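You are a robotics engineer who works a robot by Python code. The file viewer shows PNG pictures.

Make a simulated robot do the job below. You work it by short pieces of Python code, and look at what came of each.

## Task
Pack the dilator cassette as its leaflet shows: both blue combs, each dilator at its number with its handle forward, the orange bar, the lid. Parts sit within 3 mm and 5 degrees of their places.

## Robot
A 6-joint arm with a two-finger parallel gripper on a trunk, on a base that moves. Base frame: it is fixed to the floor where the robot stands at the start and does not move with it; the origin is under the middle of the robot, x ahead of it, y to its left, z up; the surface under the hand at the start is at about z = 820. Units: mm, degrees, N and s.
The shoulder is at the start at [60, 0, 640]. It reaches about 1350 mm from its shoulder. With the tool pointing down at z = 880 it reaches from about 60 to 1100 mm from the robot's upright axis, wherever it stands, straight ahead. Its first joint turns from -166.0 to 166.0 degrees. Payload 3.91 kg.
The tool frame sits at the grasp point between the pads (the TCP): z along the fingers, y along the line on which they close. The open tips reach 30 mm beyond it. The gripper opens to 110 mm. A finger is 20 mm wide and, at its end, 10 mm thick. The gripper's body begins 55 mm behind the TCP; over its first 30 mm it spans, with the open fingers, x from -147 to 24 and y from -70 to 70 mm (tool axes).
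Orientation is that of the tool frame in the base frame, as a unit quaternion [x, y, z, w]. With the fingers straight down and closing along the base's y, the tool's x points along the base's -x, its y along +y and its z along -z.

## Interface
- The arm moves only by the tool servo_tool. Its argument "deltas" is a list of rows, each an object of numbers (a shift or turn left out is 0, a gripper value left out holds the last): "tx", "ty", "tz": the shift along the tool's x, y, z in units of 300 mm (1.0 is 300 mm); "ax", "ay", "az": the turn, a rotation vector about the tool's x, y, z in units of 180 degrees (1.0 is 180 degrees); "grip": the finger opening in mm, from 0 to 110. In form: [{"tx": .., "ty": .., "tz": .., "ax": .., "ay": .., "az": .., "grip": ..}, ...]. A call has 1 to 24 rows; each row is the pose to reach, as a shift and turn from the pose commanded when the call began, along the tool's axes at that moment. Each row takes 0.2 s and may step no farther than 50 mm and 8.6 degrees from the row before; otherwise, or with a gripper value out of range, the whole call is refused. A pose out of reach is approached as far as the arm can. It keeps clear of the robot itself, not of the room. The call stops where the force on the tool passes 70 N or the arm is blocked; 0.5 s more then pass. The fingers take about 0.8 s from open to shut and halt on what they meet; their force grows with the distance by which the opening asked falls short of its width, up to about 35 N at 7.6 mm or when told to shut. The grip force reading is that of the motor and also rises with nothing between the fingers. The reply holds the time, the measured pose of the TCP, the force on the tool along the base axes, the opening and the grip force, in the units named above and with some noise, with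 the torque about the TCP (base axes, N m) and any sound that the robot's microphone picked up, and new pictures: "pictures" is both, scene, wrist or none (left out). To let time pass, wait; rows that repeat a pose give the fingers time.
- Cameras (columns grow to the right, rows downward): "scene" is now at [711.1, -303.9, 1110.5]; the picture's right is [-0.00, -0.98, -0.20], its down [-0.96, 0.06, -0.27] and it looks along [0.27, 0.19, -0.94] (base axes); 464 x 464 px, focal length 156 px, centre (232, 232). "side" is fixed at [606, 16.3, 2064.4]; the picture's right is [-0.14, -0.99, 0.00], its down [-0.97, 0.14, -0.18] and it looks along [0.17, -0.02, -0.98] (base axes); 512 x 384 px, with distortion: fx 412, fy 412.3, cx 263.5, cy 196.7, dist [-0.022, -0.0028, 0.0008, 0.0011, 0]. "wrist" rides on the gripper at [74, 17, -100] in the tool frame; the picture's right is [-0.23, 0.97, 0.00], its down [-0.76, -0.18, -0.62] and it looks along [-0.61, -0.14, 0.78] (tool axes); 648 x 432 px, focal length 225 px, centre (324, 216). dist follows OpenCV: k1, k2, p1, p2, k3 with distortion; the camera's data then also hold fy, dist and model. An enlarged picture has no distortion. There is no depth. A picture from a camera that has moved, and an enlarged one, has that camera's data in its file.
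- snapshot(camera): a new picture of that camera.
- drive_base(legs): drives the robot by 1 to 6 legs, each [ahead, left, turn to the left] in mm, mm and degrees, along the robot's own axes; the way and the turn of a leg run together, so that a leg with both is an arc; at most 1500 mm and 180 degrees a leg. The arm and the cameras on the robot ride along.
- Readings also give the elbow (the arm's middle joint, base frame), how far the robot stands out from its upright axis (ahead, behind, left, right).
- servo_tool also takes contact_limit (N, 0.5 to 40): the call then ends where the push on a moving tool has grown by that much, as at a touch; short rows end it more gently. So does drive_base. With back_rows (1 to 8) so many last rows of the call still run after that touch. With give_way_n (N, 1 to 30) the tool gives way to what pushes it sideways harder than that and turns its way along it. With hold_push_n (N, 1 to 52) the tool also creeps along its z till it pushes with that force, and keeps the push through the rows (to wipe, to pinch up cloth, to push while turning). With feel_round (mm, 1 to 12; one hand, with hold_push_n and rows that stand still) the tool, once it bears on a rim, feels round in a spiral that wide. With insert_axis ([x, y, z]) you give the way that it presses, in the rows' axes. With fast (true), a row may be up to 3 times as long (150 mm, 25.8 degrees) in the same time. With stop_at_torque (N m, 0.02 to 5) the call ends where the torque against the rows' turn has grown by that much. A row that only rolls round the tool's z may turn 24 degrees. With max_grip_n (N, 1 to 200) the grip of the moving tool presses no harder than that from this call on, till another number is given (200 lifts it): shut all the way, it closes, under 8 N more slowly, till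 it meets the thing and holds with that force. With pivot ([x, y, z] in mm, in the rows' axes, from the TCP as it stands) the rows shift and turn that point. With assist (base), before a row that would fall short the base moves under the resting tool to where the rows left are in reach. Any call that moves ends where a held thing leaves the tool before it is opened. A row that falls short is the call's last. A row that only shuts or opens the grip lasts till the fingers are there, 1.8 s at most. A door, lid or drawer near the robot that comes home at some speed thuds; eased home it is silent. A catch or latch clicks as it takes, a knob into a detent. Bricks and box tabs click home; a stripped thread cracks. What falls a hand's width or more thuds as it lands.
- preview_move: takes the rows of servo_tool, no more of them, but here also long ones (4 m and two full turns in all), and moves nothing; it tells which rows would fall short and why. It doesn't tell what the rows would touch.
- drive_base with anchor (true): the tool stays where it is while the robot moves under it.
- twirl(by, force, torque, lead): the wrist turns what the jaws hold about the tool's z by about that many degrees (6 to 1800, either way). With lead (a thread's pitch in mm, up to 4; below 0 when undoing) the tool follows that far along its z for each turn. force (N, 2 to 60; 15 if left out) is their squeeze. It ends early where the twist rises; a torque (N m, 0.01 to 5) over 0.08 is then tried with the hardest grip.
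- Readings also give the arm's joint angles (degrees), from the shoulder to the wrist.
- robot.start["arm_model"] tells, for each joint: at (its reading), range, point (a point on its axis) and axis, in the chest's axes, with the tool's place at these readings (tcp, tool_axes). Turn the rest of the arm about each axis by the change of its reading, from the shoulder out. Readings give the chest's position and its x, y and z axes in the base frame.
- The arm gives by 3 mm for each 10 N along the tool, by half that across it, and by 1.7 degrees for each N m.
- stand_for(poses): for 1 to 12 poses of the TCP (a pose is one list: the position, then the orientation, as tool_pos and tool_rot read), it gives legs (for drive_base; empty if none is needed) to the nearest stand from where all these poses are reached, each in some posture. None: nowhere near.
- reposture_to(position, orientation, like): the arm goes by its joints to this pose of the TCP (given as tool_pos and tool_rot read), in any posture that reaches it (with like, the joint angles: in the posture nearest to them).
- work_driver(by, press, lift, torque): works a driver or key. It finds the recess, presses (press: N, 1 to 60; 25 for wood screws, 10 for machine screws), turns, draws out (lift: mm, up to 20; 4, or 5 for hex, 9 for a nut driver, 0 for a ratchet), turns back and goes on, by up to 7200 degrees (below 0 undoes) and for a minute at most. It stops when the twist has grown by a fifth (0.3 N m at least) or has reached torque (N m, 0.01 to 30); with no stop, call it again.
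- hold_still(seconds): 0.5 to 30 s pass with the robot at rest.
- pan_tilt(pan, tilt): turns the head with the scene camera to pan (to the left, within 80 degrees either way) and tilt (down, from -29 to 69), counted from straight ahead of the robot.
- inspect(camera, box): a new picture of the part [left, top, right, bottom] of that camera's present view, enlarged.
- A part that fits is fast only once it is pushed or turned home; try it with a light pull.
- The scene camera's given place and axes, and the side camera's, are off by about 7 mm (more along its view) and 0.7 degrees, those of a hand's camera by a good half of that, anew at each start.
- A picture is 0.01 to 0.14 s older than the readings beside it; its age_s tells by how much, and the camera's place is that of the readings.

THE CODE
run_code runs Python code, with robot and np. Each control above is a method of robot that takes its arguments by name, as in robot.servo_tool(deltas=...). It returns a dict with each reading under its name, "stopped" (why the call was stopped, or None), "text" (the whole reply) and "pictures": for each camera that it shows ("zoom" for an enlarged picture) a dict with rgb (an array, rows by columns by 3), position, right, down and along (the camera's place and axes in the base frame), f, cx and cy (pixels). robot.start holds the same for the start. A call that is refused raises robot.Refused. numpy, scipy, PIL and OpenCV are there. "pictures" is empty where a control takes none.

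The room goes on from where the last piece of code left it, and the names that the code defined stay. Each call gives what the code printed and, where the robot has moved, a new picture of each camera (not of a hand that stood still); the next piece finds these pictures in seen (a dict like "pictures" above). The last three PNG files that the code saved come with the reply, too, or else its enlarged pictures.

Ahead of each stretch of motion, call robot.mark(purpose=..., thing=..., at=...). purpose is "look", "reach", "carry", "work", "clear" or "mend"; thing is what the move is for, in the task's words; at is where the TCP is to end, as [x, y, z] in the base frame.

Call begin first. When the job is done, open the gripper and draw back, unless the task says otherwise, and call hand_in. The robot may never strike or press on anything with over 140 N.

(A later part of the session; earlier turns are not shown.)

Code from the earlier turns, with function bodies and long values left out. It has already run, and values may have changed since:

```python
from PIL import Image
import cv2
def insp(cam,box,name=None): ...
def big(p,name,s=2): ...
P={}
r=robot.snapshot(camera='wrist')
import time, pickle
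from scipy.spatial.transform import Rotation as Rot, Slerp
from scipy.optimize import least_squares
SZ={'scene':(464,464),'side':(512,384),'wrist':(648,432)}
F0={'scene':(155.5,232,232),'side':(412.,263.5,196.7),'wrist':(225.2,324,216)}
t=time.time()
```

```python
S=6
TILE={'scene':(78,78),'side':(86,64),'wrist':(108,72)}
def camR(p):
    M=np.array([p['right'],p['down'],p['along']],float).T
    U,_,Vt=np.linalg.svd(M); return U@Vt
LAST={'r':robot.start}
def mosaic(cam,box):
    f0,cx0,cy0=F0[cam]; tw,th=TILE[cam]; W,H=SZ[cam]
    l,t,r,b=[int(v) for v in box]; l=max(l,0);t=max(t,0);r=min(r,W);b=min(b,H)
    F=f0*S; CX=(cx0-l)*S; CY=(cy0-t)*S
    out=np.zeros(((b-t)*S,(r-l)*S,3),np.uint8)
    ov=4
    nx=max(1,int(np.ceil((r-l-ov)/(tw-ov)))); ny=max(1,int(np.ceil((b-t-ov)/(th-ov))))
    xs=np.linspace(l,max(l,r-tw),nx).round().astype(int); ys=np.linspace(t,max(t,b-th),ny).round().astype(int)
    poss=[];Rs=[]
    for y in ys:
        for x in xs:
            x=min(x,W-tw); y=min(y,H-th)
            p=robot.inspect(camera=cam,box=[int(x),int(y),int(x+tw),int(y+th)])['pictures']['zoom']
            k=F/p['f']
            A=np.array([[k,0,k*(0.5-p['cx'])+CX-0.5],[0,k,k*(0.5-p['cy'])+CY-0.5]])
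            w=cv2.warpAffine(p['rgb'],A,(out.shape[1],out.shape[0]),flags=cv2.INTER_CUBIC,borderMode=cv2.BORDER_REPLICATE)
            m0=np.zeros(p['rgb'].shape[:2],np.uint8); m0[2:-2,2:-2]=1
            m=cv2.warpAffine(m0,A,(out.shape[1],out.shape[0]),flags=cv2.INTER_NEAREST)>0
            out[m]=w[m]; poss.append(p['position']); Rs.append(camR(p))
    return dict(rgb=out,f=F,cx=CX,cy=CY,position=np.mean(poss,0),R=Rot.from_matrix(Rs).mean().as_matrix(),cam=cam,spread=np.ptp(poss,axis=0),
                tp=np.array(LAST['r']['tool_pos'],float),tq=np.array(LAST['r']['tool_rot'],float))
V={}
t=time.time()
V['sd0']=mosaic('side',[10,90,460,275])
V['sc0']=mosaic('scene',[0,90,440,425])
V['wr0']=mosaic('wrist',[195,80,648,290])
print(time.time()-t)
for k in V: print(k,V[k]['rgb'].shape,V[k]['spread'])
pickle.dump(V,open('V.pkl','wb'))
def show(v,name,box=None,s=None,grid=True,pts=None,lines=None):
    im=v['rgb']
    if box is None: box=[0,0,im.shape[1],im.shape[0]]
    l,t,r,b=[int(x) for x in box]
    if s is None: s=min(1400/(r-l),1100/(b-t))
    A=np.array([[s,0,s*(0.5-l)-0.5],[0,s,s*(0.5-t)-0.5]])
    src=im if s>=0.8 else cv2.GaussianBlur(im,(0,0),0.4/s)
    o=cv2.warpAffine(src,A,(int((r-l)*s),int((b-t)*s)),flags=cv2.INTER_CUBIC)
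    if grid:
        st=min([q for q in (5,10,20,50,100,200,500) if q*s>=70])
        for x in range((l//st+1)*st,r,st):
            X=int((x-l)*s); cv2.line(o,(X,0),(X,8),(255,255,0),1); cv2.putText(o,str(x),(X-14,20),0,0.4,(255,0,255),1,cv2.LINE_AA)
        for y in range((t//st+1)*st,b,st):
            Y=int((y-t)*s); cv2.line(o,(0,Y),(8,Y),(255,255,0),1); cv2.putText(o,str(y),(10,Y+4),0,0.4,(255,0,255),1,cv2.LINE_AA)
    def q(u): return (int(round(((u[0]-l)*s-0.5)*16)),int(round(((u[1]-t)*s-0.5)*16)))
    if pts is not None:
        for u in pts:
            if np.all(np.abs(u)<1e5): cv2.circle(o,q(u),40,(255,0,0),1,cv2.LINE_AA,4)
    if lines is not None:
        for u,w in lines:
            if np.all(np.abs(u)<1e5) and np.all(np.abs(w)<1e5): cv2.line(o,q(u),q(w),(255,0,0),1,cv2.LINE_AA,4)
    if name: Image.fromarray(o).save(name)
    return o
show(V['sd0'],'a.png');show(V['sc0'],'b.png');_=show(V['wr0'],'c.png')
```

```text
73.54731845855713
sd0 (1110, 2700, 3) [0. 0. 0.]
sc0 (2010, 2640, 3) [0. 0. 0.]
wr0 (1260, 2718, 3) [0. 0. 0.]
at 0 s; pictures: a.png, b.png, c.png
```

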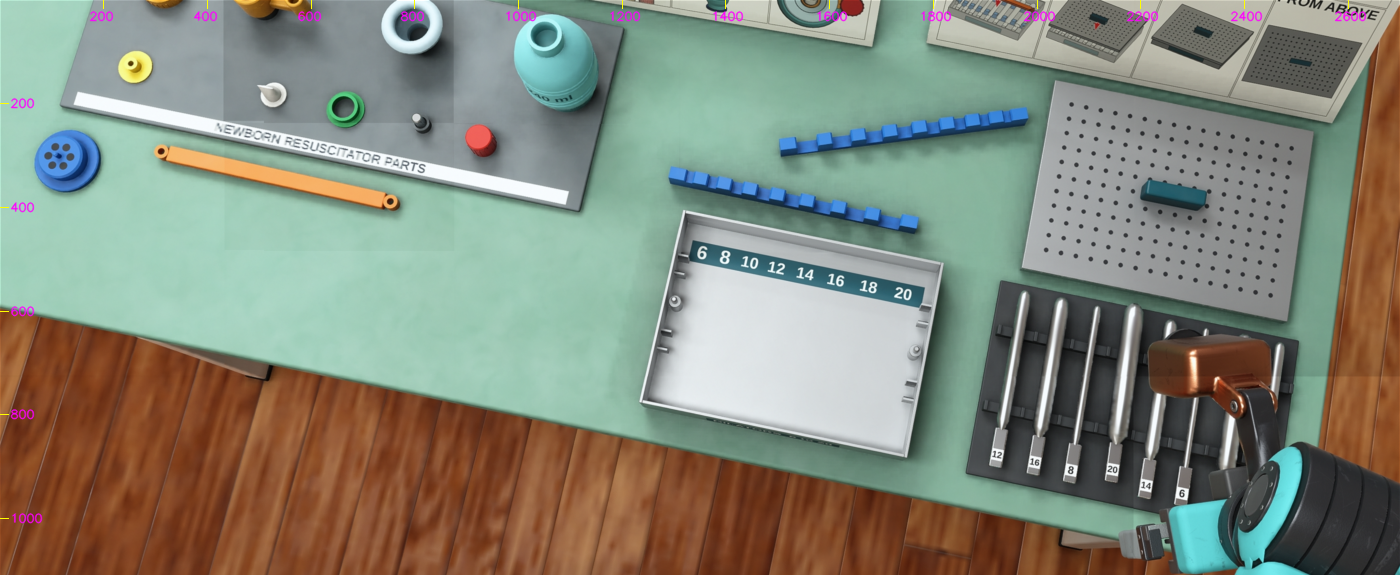

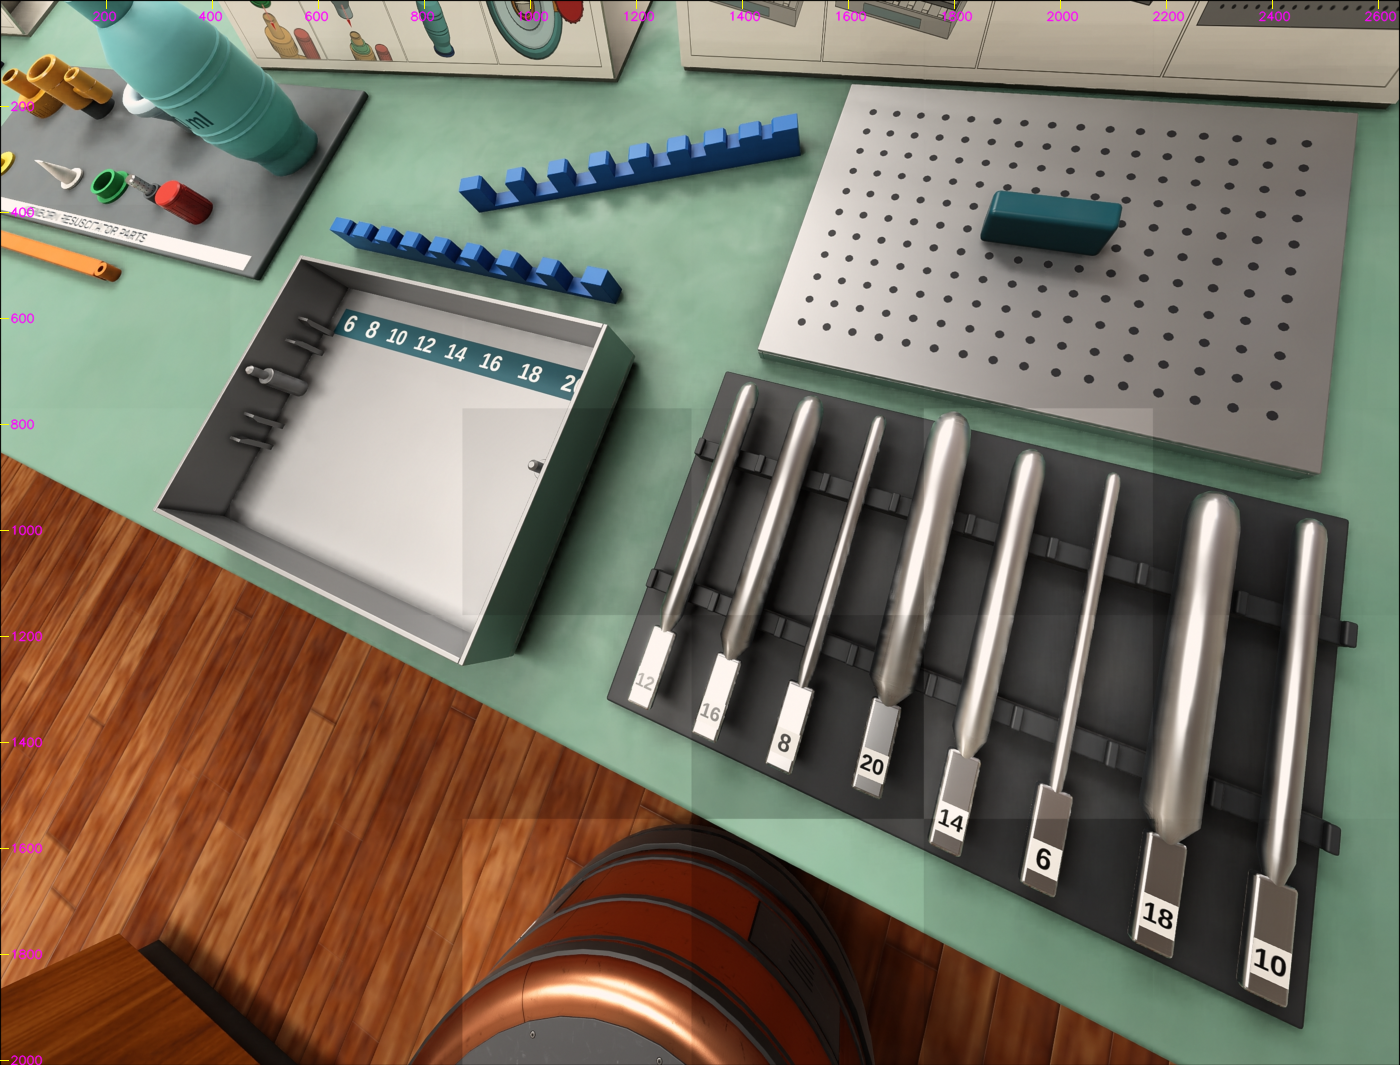

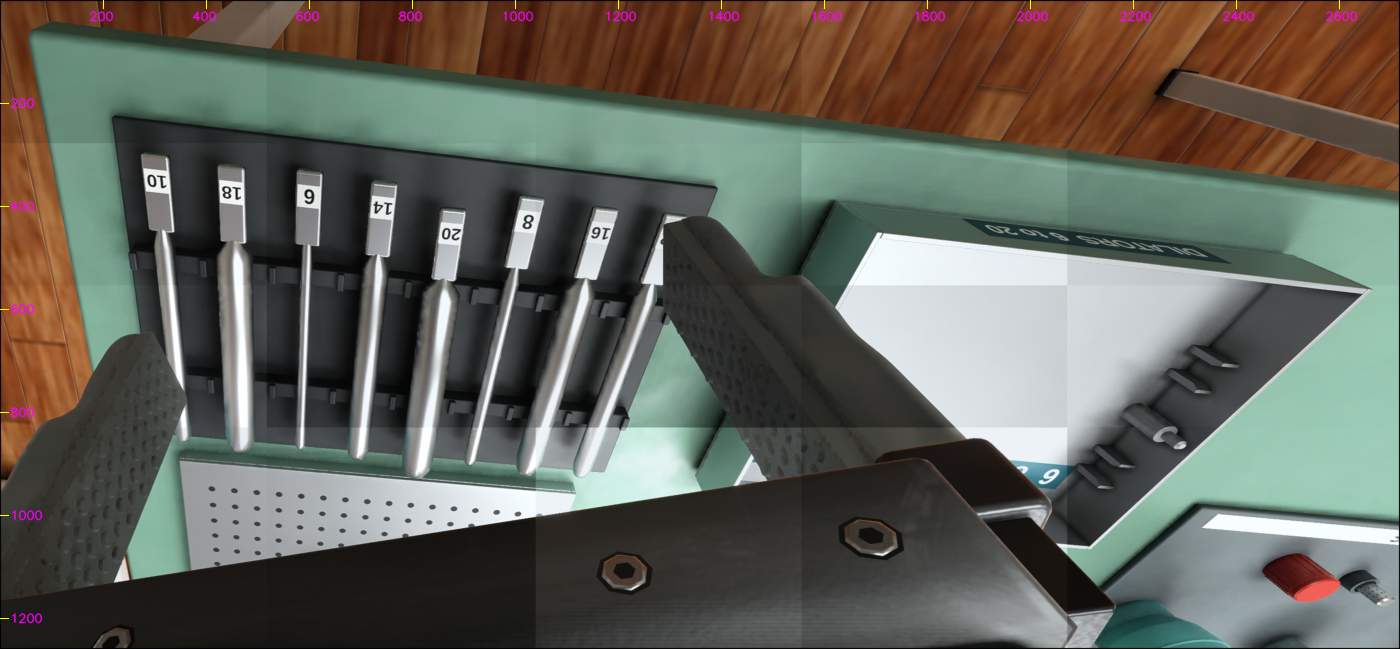

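```python
def sheet(items,name,half=24,s=4,cols=7):
    n=len(items); rows=(n+cols-1)//cols; c=2*half*s
    o=np.zeros((rows*(c+4),cols*(c+4),3),np.uint8)
    for i,(vk,lab,u) in enumerate(items):
        l,t=u[0]-half,u[1]-half
        A=np.array([[s,0,s*(0.5-l)-0.5],[0,s,s*(0.5-t)-0.5]],float)
        w=cv2.warpAffine(V[vk]['rgb'],A,(c,c),flags=cv2.INTER_CUBIC)
        m=c//2
        for a,b in (((m-22,m),(m-5,m)),((m+5,m),(m+22,m)),((m,m-22),(m,m-5)),((m,m+5),(m,m+22))): cv2.line(w,a,b,(255,0,0),1)
        cv2.putText(w,vk+' '+lab,(2,12),0,0.42,(255,0,255),1,cv2.LINE_AA)
        o[(i//cols)*(c+4):(i//cols)*(c+4)+c,(i%cols)*(c+4):(i%cols)*(c+4)+c]=w
    Image.fromarray(o).save(name)
sc={'sd0':1400/2700,'sc0':1400/2640,'wr0':1400/2718}
raw={'cFL':{'sd0':(641,402),'sc0':(154,509),'wr0':(1372,289)},
'cFR':{'sd0':(907,457),'sc0':(463,665),'wr0':(879,233)},
'cBL':{'sd0':(684,210),'sc0':(301,256),'wr0':(1089,548)},
'cBR':{'sd0':(943,263),'sc0':(607,324)},
'pinL':{'sd0':(674,299),'sc0':(248,369),'wr0':(1182,446)},
'pinR':{'sd0':(917,350),'sc0':(531,465)},
'mFL':{'sd0':(966,473),'sc0':(607,698),'wr0':(717,187)},
'mBL':{'sd0':(1001,281),'sc0':(727,372),'wr0':(604,471)},
'mBR':{'sd0':(1299,340),'sc0':(1349,520)},
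'mFR':{'sc0':(1303,1028),'wr0':(112,116)},
'lFL':{'sd0':(1021,267),'sc0':(758,350),'wr0':(575,491)},
'lFR':{'sd0':(1287,320),'sc0':(1321,472),'wr0':(179,459)},
'lBL':{'sd0':(1055,80),'sc0':(851,85)},
'lBR':{'sd0':(1314,131),'sc0':(1357,113)},
'tFR':{'sd0':(580,210),'sc0':(258,276),'wr0':(1199,506)},
'barR':{'sd0':(390,202),'sc0':(101,268)},
}
OBS={k:{vk:np.array(u)/sc[vk] for vk,u in d.items()} for k,d in raw.items()}
sheet([(vk,k,u) for k,d in OBS.items() for vk,u in d.items()],'a.png')
```

```text
at 0 s; pictures: a.png
```

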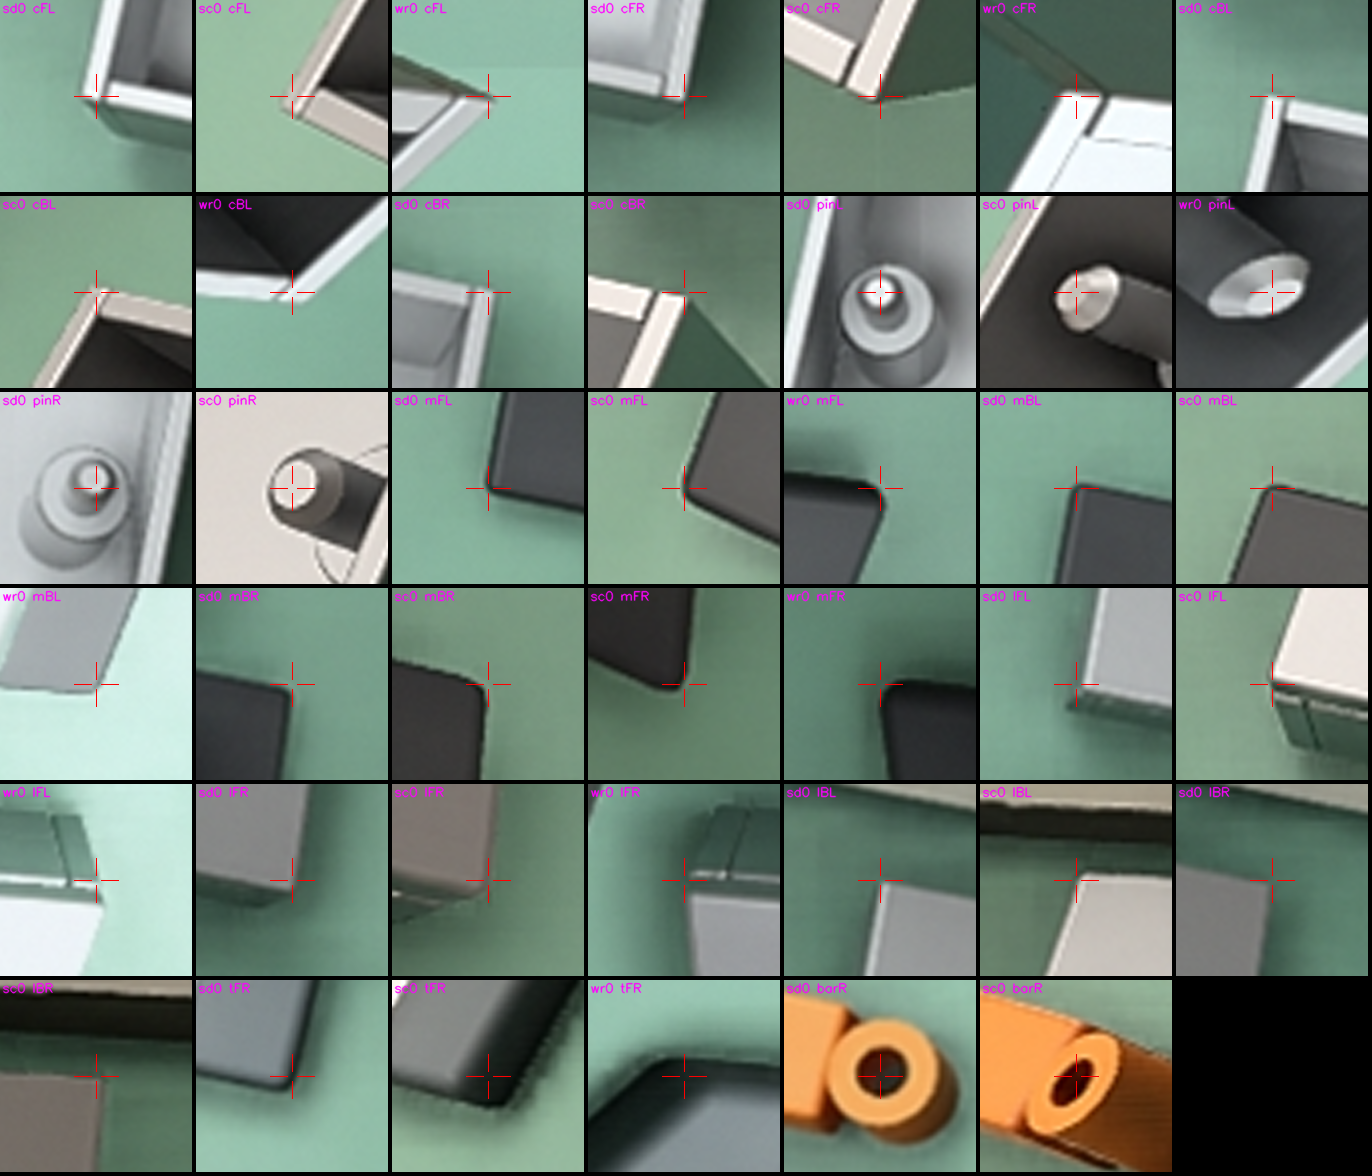

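```python
adj={('cFL','sd0'):(-3.2,2),('cFL','sc0'):(-3.2,2.7),('cFL','wr0'):(2.5,.5),('cFR','sd0'):(.5,1.2),('cFR','sc0'):(-.7,1.2),('cFR','wr0'):(-4,-1.2),
('cBL','sd0'):(-1.2,-.3),('cBL','sc0'):(-1.2,-1.7),('cBL','wr0'):(3.2,2.7),('cBR','sd0'):(1.7,-1.7),('cBR','sc0'):(1,1),
('pinL','sd0'):(-.3,-.3),('pinL','sc0'):(-.3,.7),('pinL','wr0'):(0,1),('pinR','sd0'):(0,-1.7),('pinR','sc0'):(.5,-.7),('barR','sd0'):(.5,-1.2),('barR','sc0'):(-1,2),
('lFL','sd0'):(1.5,1.7),('lFL','sc0'):(0,-1.5),('lFL','wr0'):(2,5),('lFR','sd0'):(0,2.5),('lFR','sc0'):(-.5,3.5),('lFR','wr0'):(1.2,3),('lBL','sc0'):(1,-2)}
for (k,vk),d in adj.items(): OBS[k][vk]=OBS[k][vk]+d
for k in ('tFR','mFL','mBL','mBR','mFR'): OBS.pop(k)
CORR={c:np.zeros(6) for c in ('scene','side','wrist')}
VC={}
def pose(v,corr=None,vc=None):
    if isinstance(v,str):
        if vc is None: vc=VC.get(v)
        v=V[v]
    c=CORR[v['cam']] if corr is None else corr
    p=v['position']+v['R']@c[:3]; R=v['R']@Rot.from_rotvec(np.radians(c[3:6])).as_matrix()
    if vc is not None:
        p=p+vc[:3]; R=Rot.from_rotvec(np.radians(vc[3:6])).as_matrix()@R
    return p,R
def gv(v): return V[v] if isinstance(v,str) else v
def proj(v,X,pr=None):
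    p,R=pose(v) if pr is None else pr; v=gv(v)
    c=(np.asarray(X,float)-p)@R
    return np.stack([v['f']*c[...,0]/c[...,2]+v['cx'],v['f']*c[...,1]/c[...,2]+v['cy']],-1)
def ray(v,u):
    p,R=pose(v); v=gv(v); u=np.asarray(u,float)
    d=np.stack([(u[...,0]-v['cx'])/v['f'],(u[...,1]-v['cy'])/v['f'],np.ones(u.shape[:-1])],-1)@R.T
    return p,d/np.linalg.norm(d,axis=-1,keepdims=True)
def onz(v,u,z):
    p,d=ray(v,u); return p+d*((z-p[2])/d[...,2])[...,None]
def tri(d):
    A=np.zeros((3,3));b=np.zeros(3);rs=[]
    for vk,u in d.items():
        p,r=ray(vk,u); M=np.eye(3)-np.outer(r,r); A+=M;b+=M@p; rs.append((p,M))
    X=np.linalg.solve(A,b); return X,np.array([np.linalg.norm(M@(X-p)) for p,M in rs])
for k,d in OBS.items(): print(k,*tri(d))
def blob(vk,u,r,dark=True):
    im=gv(vk)['rgb']; x,y=int(round(u[0])),int(round(u[1]))
    if x-r<0 or y-r<0 or x+r>im.shape[1] or y+r>im.shape[0]: return None
    g=im[y-r:y+r,x-r:x+r].astype(float).mean(2)
    bg=np.median(np.r_[g[0],g[-1],g[:,0],g[:,-1]]); mn=cv2.GaussianBlur(g,(0,0),1).min()
    if bg-mn<25 or np.std(np.r_[g[0],g[-1],g[:,0],g[:,-1]])>0.12*(bg-mn): return None
    w=np.clip(((bg-g)/(bg-mn)-0.3)/0.4,0,1)
    yy,xx=np.mgrid[0:2*r,0:2*r]
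    return np.array([(w*xx).sum()/w.sum()+0.5+x-r,(w*yy).sum()/w.sum()+0.5+y-r])
# hole grid i:0..15 left->right, j:0..10 front->back
g4={'sd0':{(0,0):(1046,249),(15,0):(1271,295),(0,10):(1071,104),(15,10):(1292,148)},
'sc0':{(0,0):(802,322),(15,0):(1272,415),(0,10):(873,112),(15,10):(1306,143)},
'wr0':{(15,0):(212,489),(2,0):(503,516),(15,4):(217,550),(11,4):(298,557)}}
g4['wr0']={(15,0):(212,489),(3,0):(481,514),(15,3):(215,536),(10,3):(320,544)}
for vk,d in g4.items():
    H=cv2.getPerspectiveTransform(np.float32(list(d.keys())),np.float32(list(d.values()))/np.float32(sc[vk]))
    for it in range(2):
        A=[];B=[]
        for i in range(16):
            for j in range(11):
                u=cv2.perspectiveTransform(np.float32([[[i,j]]]),H)[0,0]
                b=blob(vk,u,{'sd0':10,'sc0':18,'wr0':14}[vk])
                if b is not None: A.append((i,j));B.append(b)
        H,m=cv2.findHomography(np.float32(A),np.float32(B),cv2.RANSAC,1.0)
    e=cv2.perspectiveTransform(np.float32([A]),H)[0]-np.array(B); print(vk,len(A),m.sum(),np.std(e[m[:,0]>0],0))
    for a,b,mm in zip(A,B,m[:,0]):
        if mm: OBS.setdefault('h%d_%d'%a,{})[vk]=b
for k in ('h0_0','h3_0','h15_0','h0_10','h15_10'): print(k,*tri(OBS[k]))
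```

```text
cFL [768.   132.97 866.02] [3.41 8.24 8.77]
cFR [ 680.8  -110.41  863.25] [5.84 7.39 7.41]
cBL [951.24  69.17 865.61] [1.65 7.18 8.32]
cBR [ 867.27 -171.49  863.08] [1.43 1.43]
pinL [864.09  89.19 864.43] [2.33 7.69 8.57]
pinR [ 784.16 -131.56  863.44] [1.62 1.62]
lFL [ 862.25 -257.5   819.57] [5.12 2.76 3.46]
lFR [ 761.36 -504.48  843.24] [11.18 11.41  6.82]
lBL [1042.06 -321.56  843.52] [7.42 7.42]
lBR [ 939.87 -554.97  867.48] [7.77 7.77]
barR [1004.7   358.18  841.11] [2.48 2.48]
sd0 165 165 [0.11 0.07]
sc0 157 157 [0.04 0.1 ]
wr0 40 40 [0.03 0.07]
h0_0 [ 876.01 -283.69  823.32] [4.88 4.88]
h3_0 [ 861.37 -329.8   820.87] [7.47 5.4  2.14]
h15_0 [ 790.05 -495.17  841.13] [11.08 11.37  6.06]
h0_10 [1014.1  -333.6   843.79] [7.54 7.54]
h15_10 [ 925.38 -529.71  868.44] [8.08 8.08]
at 0 s; pictures: none, as the robot has not moved
```

```python
from scipy.sparse import lil_matrix
PRI={'scene':np.array([5,5,8,.7,.7,.7]),'side':np.array([5,5,10,.5,.5,.5]),'wrist':np.array([2.5,2.5,4,.3,.3,.3])}
PTS={}; GRID={'h':np.array([876,-283,830,-110.,15.,15.])}
EXTRA=[]
def Rz(a): return Rot.from_euler('z',a,degrees=True).as_matrix()
def gridpt(g,ij):
    ij=np.asarray(ij,float); a=np.radians(g[3]); e=np.array([np.cos(a),np.sin(a),0]); n=np.array([-np.sin(a),np.cos(a),0])
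    return g[:3]+ij[...,:1]*g[4]*e+ij[...,1:2]*g[5]*n
import re
VSIG=np.array([.3,.3,.3,.05,.05,.05])
def BA(verbose=True):
    hk=[k for k in OBS if re.match(r'h\d+_\d+$',k)]
    pk=[k for k in OBS if k not in hk and len(OBS[k])>=2 and len(set(vk if V[vk]['cam']!='side' else 'sd' for vk in OBS[k]))>=2]
    vks=sorted({vk for k in hk+pk for vk in OBS[k]})
    st=sorted({vk[2:] for vk in vks if V[vk]['cam']!='side'})
    cams=['scene','side','wrist']
    x0=np.r_[np.concatenate([CORR[c] for c in cams]),GRID['h'],np.zeros(6*len(st)),np.concatenate([PTS.get(k,tri(OBS[k])[0]) for k in pk])]
    o=24+6*len(st)
    dat={}
    for vk in vks:
        hh=[k for k in hk if vk in OBS[k]]; pp=[i for i,k in enumerate(pk) if vk in OBS[k]]
        dat[vk]=(np.array([[int(t) for t in k[1:].split('_')] for k in hh]).reshape(-1,2),np.array([OBS[k][vk] for k in hh]).reshape(-1,2),pp,np.array([OBS[pk[i]][vk] for i in pp]).reshape(-1,2))
    def res(x,detail=False):
        C={c:x[6*i:6*i+6] for i,c in enumerate(cams)}; g=x[18:24]; X=x[o:].reshape(-1,3)
        vc={s:x[24+6*i:30+6*i] for i,s in enumerate(st)}
        r=[C[c]/PRI[c] for c in cams]+[vc[s]/VSIG for s in st]; D={}
        for vk in vks:
            pr=pose(V[vk],C[V[vk]['cam']],None if V[vk]['cam']=='side' else vc[vk[2:]]); ij,uh,pp,up=dat[vk]
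            e1=proj(vk,gridpt(g,ij),pr)-uh if len(ij) else np.zeros((0,2)); e2=proj(vk,X[pp],pr)-up if pp else np.zeros((0,2))
            n2=np.linalg.norm(e2,axis=1,keepdims=True)
            r+=[e1.ravel()/1.0,(e2/0.7/(1+(n2/2)**2)**0.25).ravel()]; D[vk]=(e1,e2,pp)
        Pd=dict(zip(pk,X))
        for fn in EXTRA: r.append(np.atleast_1d(fn(Pd,g,C)))
        return (C,g,vc,Pd,D) if detail else np.concatenate(r)
    s=least_squares(res,x0,method='lm')
    C,g,vc,Pd,D=res(s.x,True); CORR.update(C); GRID['h']=g; PTS.update(Pd)
    for vk in V:
        if V[vk]['cam']!='side' and vk[2:] in vc: VC[vk]=vc[vk[2:]]
    sd=np.sqrt(np.diag(np.linalg.pinv(s.jac.T@s.jac)))
    if verbose:
        for i,c in enumerate(cams): print(c,C[c],'+-',sd[6*i:6*i+6])
        print('grid',g,sd[18:24])
        for s_ in st: print('st',s_,vc[s_])
        for vk,(e1,e2,pp) in D.items(): print(vk,len(e1),np.sqrt((e1**2).mean()).round(2) if len(e1) else '',len(e2),np.sqrt((e2**2).mean()).round(2) if pp else '',[(pk[i],e.round(1).tolist()) for i,e in zip(pp,e2) if np.linalg.norm(e)>2])
        for i,k in enumerate(pk):
            if not k.startswith('_'): print(k,Pd[k],sd[o+3*i:o+3*i+3])
def ex_cas(P,g,C):
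    a,b,c,d=[P[k] for k in ('cFL','cFR','cBR','cBL')]
    return np.r_[(a+c-b-d)/0.1,(a[2]-b[2])/0.1,(a[2]-d[2])/0.1,np.dot(b-a,d-a)/250/0.1,(P['pinL'][2]-P['pinR'][2])/0.1]
EXTRA=[ex_cas]
BA()
print(np.linalg.norm(PTS['cFL']-PTS['cFR']),np.linalg.norm(PTS['cFL']-PTS['cBL']),np.linalg.norm(PTS['pinL']-PTS['pinR']))
```

```text
scene [ 4.    3.38 17.43  0.01 -0.31  0.43] +- [2.34 2.45 3.45 0.09 0.08 0.22]
side [-0.53  1.61  0.86 -0.14  0.55 -0.06] +- [3.44 3.21 8.07 0.11 0.1  0.23]
wrist [ 0.57  1.81 -3.37  0.23 -0.08 -0.15] +- [2.14 2.23 3.23 0.08 0.15 0.19]
grid [ 864.39 -288.23  833.61 -109.65   14.93   15.39] [3.71 2.48 4.62 0.24 0.13 0.14]
st 0 [ 0.01 -0.    0.   -0.    0.01  0.  ]
sc0 157 0.08 11 0.29 []
sd0 165 0.1 11 0.43 []
wr0 40 0.06 6 0.23 []
cFL [765.35 124.48 863.78] [3.42 4.15 4.41]
cFR [ 679.32 -117.2   863.76] [2.75 2.52 4.41]
cBL [945.3   60.43 863.79] [4.41 3.94 4.42]
cBR [ 859.28 -181.22  863.76] [3.67 2.56 4.42]
pinL [859.41  80.04 862.96] [3.87 3.94 4.42]
pinR [ 779.86 -142.21  862.97] [3.19 2.55 4.42]
lFL [ 850.59 -261.69  831.77] [3.62 2.44 4.66]
lFR [ 761.3  -510.32  832.93] [3.3  3.2  4.63]
lBL [1037.55 -328.19  832.77] [5.03 2.96 4.66]
lBR [ 949.2  -577.54  832.26] [4.57 3.9  4.66]
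barR [1002.54  347.75  831.38] [5.27 6.25 4.66]
256.52757885271416 191.0110046165254 236.059378342661
at 0 s; pictures: none, as the robot has not moved
```

```python
def frame():
    a,b,c,d=[PTS[k] for k in ('cFL','cFR','cBR','cBL')]
    O=(a+b+c+d)/4; ey=(a+d-b-c); ey[2]=0; ey/=np.linalg.norm(ey); ex=np.array([ey[1],-ey[0],0])
    return np.array([O[0],O[1],0]),np.degrees(np.arctan2(ex[1],ex[0]))
CO,CA=frame(); print(CO,CA)
def W(l): return CO+np.asarray(l,float)@Rz(CA).T
def L(w): return (np.asarray(w,float)-CO)@Rz(CA)
def ortho(v,z,xr,yr,s,name=None,grid=True,pts=None):
    # cassette axes: x up, y left
    xs=xr[1]-(np.arange(int((xr[1]-xr[0])*s))+.5)/s; ys=yr[1]-(np.arange(int((yr[1]-yr[0])*s))+.5)/s
    X,Y=np.meshgrid(xs,ys,indexing='ij'); u=proj(v,W(np.stack([X,Y,np.full_like(X,z)],-1))).astype(np.float32)-.5
    o=cv2.remap(gv(v)['rgb'],u[...,0],u[...,1],cv2.INTER_CUBIC)
    if grid:
        st=min([q for q in (2,5,10,20,50,100,200) if q*s>=55])
        for x in range(int(np.ceil(xr[0]/st))*st,int(xr[1])+1,st):
            Yp=int((xr[1]-x)*s); cv2.line(o,(0,Yp),(8,Yp),(255,255,0),1); cv2.putText(o,str(x),(10,Yp+4),0,0.4,(255,0,255),1,cv2.LINE_AA)
            for y in range(int(np.ceil(yr[0]/st))*st,int(yr[1])+1,st): cv2.circle(o,(int((yr[1]-y)*s),Yp),1,(255,0,0),-1)
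        for y in range(int(np.ceil(yr[0]/st))*st,int(yr[1])+1,st):
            Xp=int((yr[1]-y)*s); cv2.line(o,(Xp,0),(Xp,8),(255,255,0),1); cv2.putText(o,str(y),(Xp-12,20),0,0.4,(255,0,255),1,cv2.LINE_AA)
    if pts is not None:
        for q in pts: cv2.circle(o,(int(((yr[1]-q[1])*s-.5)*16),int(((xr[1]-q[0])*s-.5)*16)),48,(255,255,0),1,cv2.LINE_AA,4)
    if name: Image.fromarray(o).save(name)
    return o
_=ortho('sd0',845,(90,260),(-260,170),3.2,'a.png')
_=ortho('sc0',845,(90,260),(-260,170),3.2,'b.png')
def T(**k): 
    X,e=tri({vk:np.array(u)/sc[vk] for vk,u in k.items()}); return X,L(X),e
print('bag top',T(sd0=(547,34),sc0=(125,-5)))
print('A right tooth',T(sd0=(909.5,221.5),sc0=(595,275)))
print('A left tooth',T(sd0=(678,173),sc0=(342,223)))
print('B left tooth',T(sd0=(788,144),sc0=(472,184)))
print('B right tooth',T(sd0=(1019,113.5),sc0=(785,122)))
print('handle',T(sd0=(1176,191),sc0=(1057,205)))
print('cas bottom FR',T(sc0=(517,652),wr0=(834,200)))
print('leaflet bottom L',T(sd0=(927,43),sc0=(683,68)))
print('leaflet2 bottom R',T(sd0=(872,45),sc0=(613,78)))
# leaflet tops by side picture and scene start picture
def basic(p,cam): return dict(rgb=p['rgb'],f=p['f'],cx=p['cx'],cy=p['cy'],position=np.array(p['position']),R=camR(p),cam=cam)
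V['sdL']=basic(insp('side',[140,0,500,270]),'side'); V['scL']=basic(insp('scene',[0,0,300,300]),'scene')
o=np.hstack([show(V['sdL'],None,[0,0,512,384],s=1.7)[:650],show(V['scL'],None,[0,0,464,464],s=1.41)[:650]]); Image.fromarray(o).save('c.png')
```

```text
[812.31 -28.38   0.  ] -19.594503214543845
bag top (array([1109.66,  159.33,  942.37]), array([217.18, 276.56, 942.37]), array([3.34, 3.34]))
A right tooth (array([ 909.77, -157.98,  842.16]), array([135.28, -89.41, 842.16]), array([0.49, 0.49]))
A left tooth (array([989.94,  61.18, 842.53]), array([137.3 , 143.95, 842.53]), array([0.66, 0.66]))
B left tooth (array([1005.11,  -50.78,  841.14]), array([189.15,  43.55, 841.14]), array([0.61, 0.61]))
B right tooth (array([1004.35, -283.7 ,  842.78]), array([ 266.54, -176.14,  842.78]), array([0.41, 0.41]))
handle (array([ 900.35, -419.49,  856.93]), array([ 214.1 , -338.93,  856.93]), array([0.76, 0.76]))
cas bottom FR (array([ 680.91, -115.69,  819.74]), array([ -94.51, -126.32,  819.74]), array([0.23, 0.23]))
leaflet bottom L (array([1097.2 , -207.1 ,  824.97]), array([328.33, -72.83, 824.97]), array([0.03, 0.03]))
leaflet2 bottom R (array([1101.77, -150.4 ,  826.42]), array([313.61, -17.88, 826.42]), array([0.51, 0.51]))
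at 0 s; pictures: a.png, b.png, c.png
```

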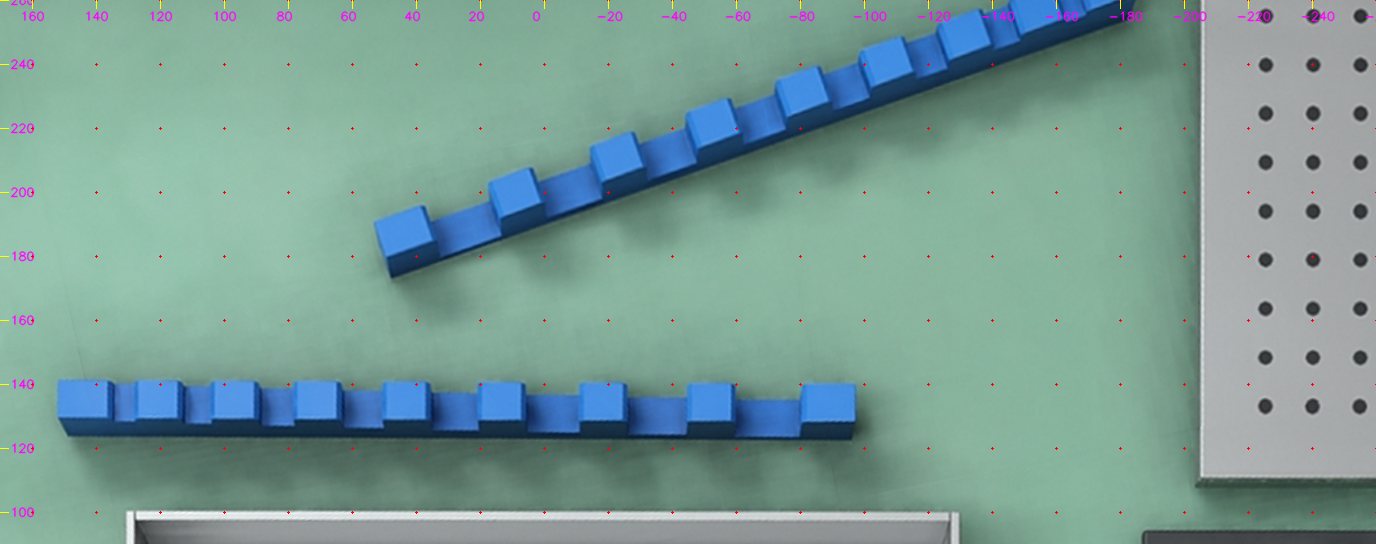

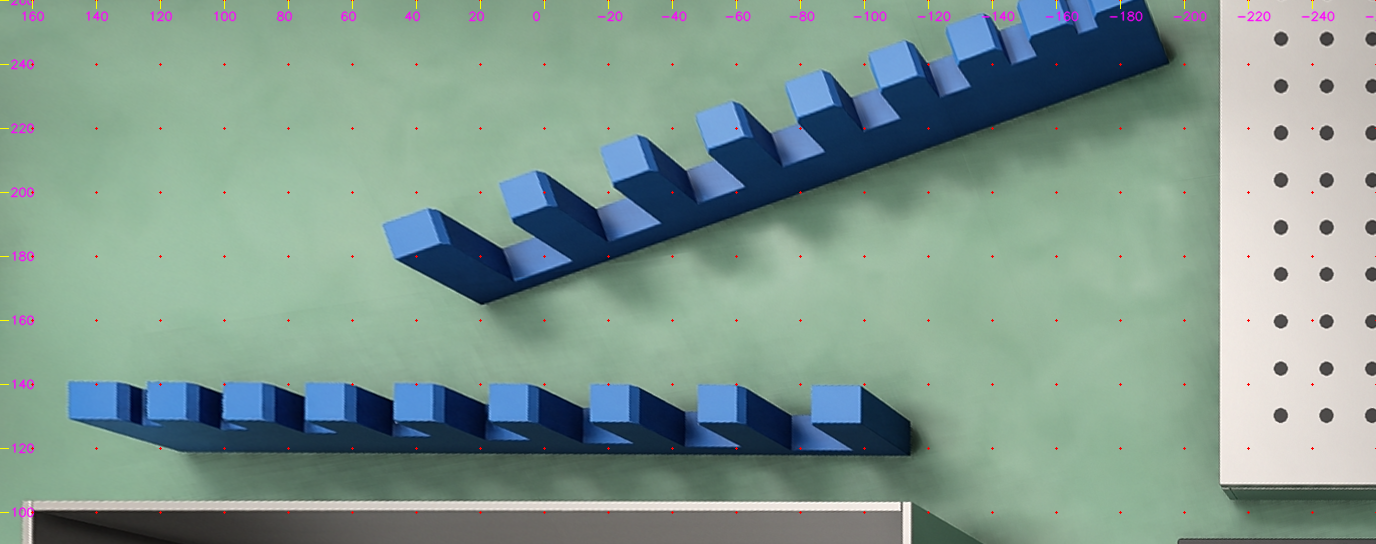

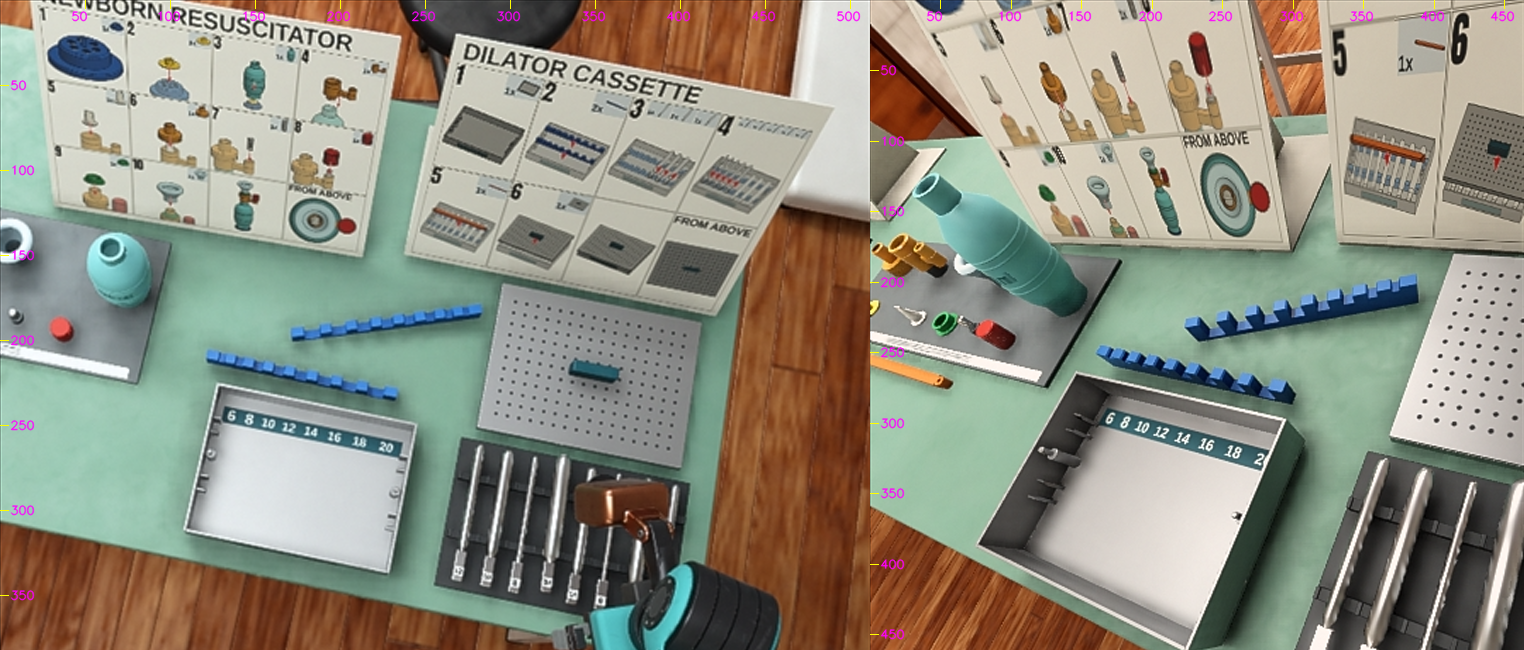

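```python
robot.mark(purpose='look',thing='dilator cassette and the fingers',at=[float(x) for x in robot.start['tool_pos']])
r=robot.pan_tilt(pan=0,tilt=35); LAST['r']=r
print(r['text']); print({k:v for k,v in r['pictures']['scene'].items() if k!='rgb'})
print(repr(r['tool_rot']), repr(r['tool_pos']))
```

```text
time: 1.5
tool_pos: [575.0, -321.5, 1066.3]
tool_rot: [0.0, 1.0, 0.001, -0.001]
wrist_force: [-0.6, -0.9, 0.7]
torque: [0.01, 0.0, 0.01]
opening: 109.9
grasp_force: 0.1
joint angles: [32.0, 1.0, 0.0, 89.5, 0.1, 89.5, -32.0]
elbow: [109.9, -31.0, 1230.7]
robot x, y, heading: [-4.2, 2.0, 0.1]
stands out: [686.0, 305.0, 305.0, 391.0]
chest position: [60.0, -1.2, 639.3]
chest axes: [[1.0, 0.0, -0.0028], [0.0, 1.0, 0.0011], [0.0028, -0.0011, 1.0]]
head pan, tilt: [1.2, 29.8]
cut short: leg 1
{'position': array([ 633.1, -319.3, 1098.8]), 'right': array([-0.  , -1.  , -0.02]), 'down': array([-0.87, -0.01,  0.5 ]), 'along': array([-0.5 ,  0.02, -0.87]), 'f': 155.5, 'cx': 232.0, 'cy': 232.0, 'age_s': 0.045}
[0.0, 1.0, 0.001, -0.001] [575.0, -321.5, 1066.3]
at 2 s; pictures: scene, wrist, side
```

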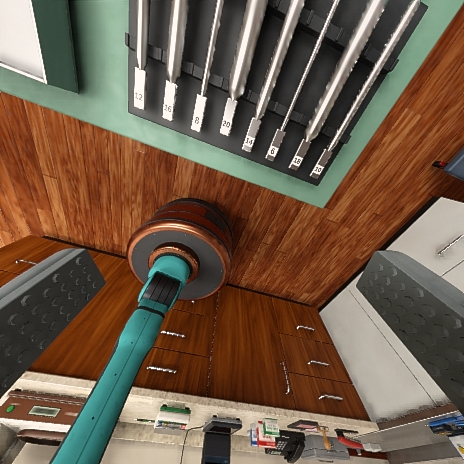

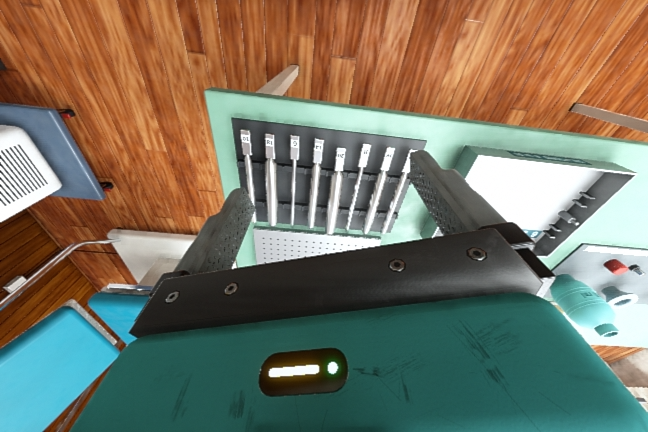

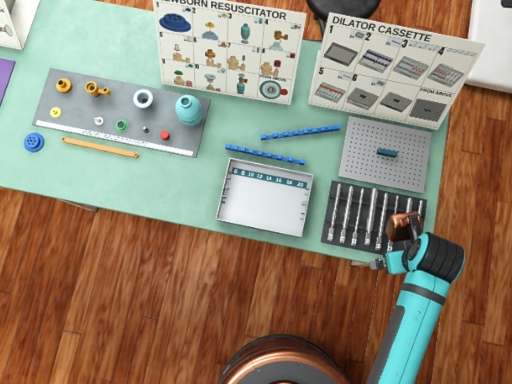

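```python
print(r['stopped'])
V['sdH1']=basic(insp('side',[330,180,480,293]),'side'); V['sdH0']=basic(P['sd_hand'],'side')
a=show(V['sdH1'],None,s=2,pts=[proj('sdH1',[633.1,-319.3,1098.8]),proj('sdH1',[660.2,-321,1196.2])])
b=show(V['sdH0'],None,s=2,pts=[proj('sdH0',[711.1,-303.9,1110.5]),proj('sdH0',[660.2,-321,1196.2]),proj('sdH0',pose('sc0')[0])])
Image.fromarray(np.hstack([a[:,200:900],b[:,200:900]])).save('a.png')
p=robot.snapshot(camera='scene')['pictures']['scene']; print(p['position'],p['along'])
big(p,'b.png')
```

```text
None
[ 633.1 -319.3 1098.8] [-0.5   0.02 -0.87]
at 2 s; pictures: a.png, b.png
```

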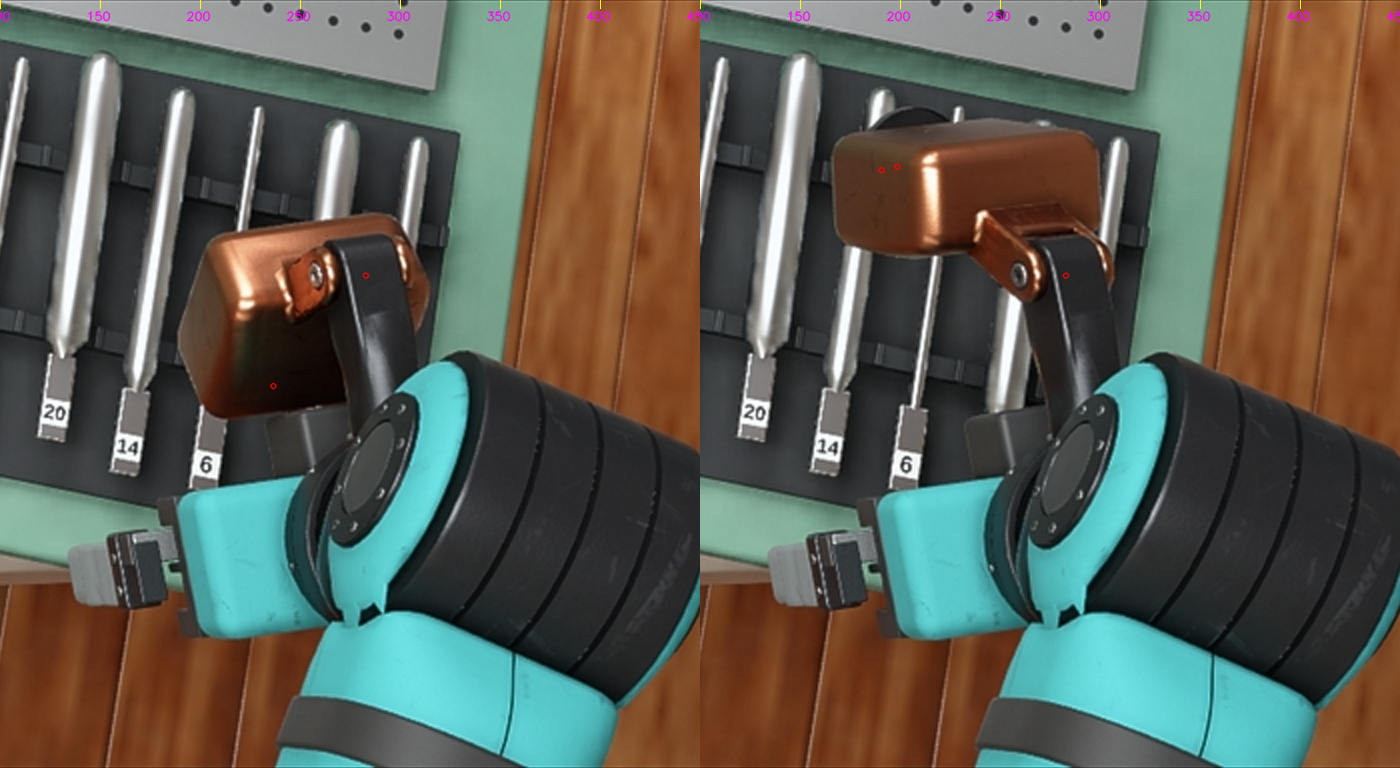

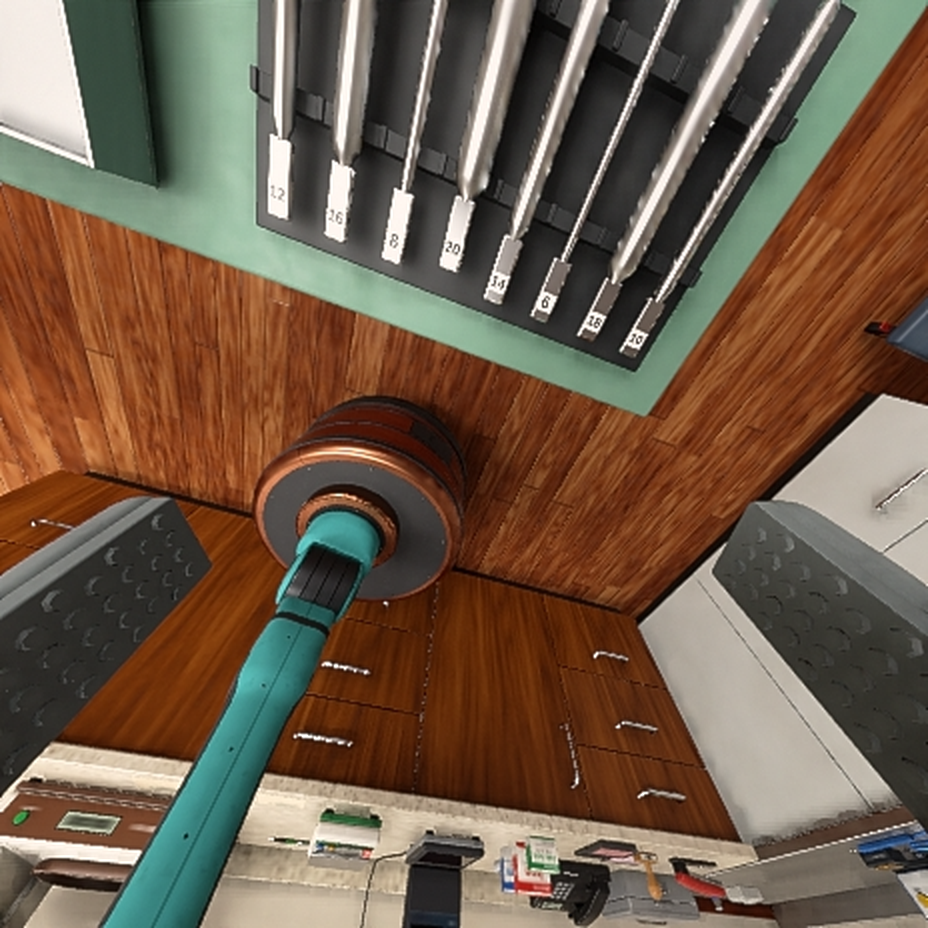

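```python
V['sc1']=mosaic('scene',[0,0,464,320])
sc['sc1']=1400/V['sc1']['rgb'].shape[1]
_=show(V['sc1'],'a.png')
_=ortho('sc0',838,(-110,110),(-480,-180),4.5,'b.png')
_=ortho('sd0',838,(-110,110),(-480,-180),4.5,'c.png')
```

```text
at 2 s; pictures: a.png, b.png, c.png
```

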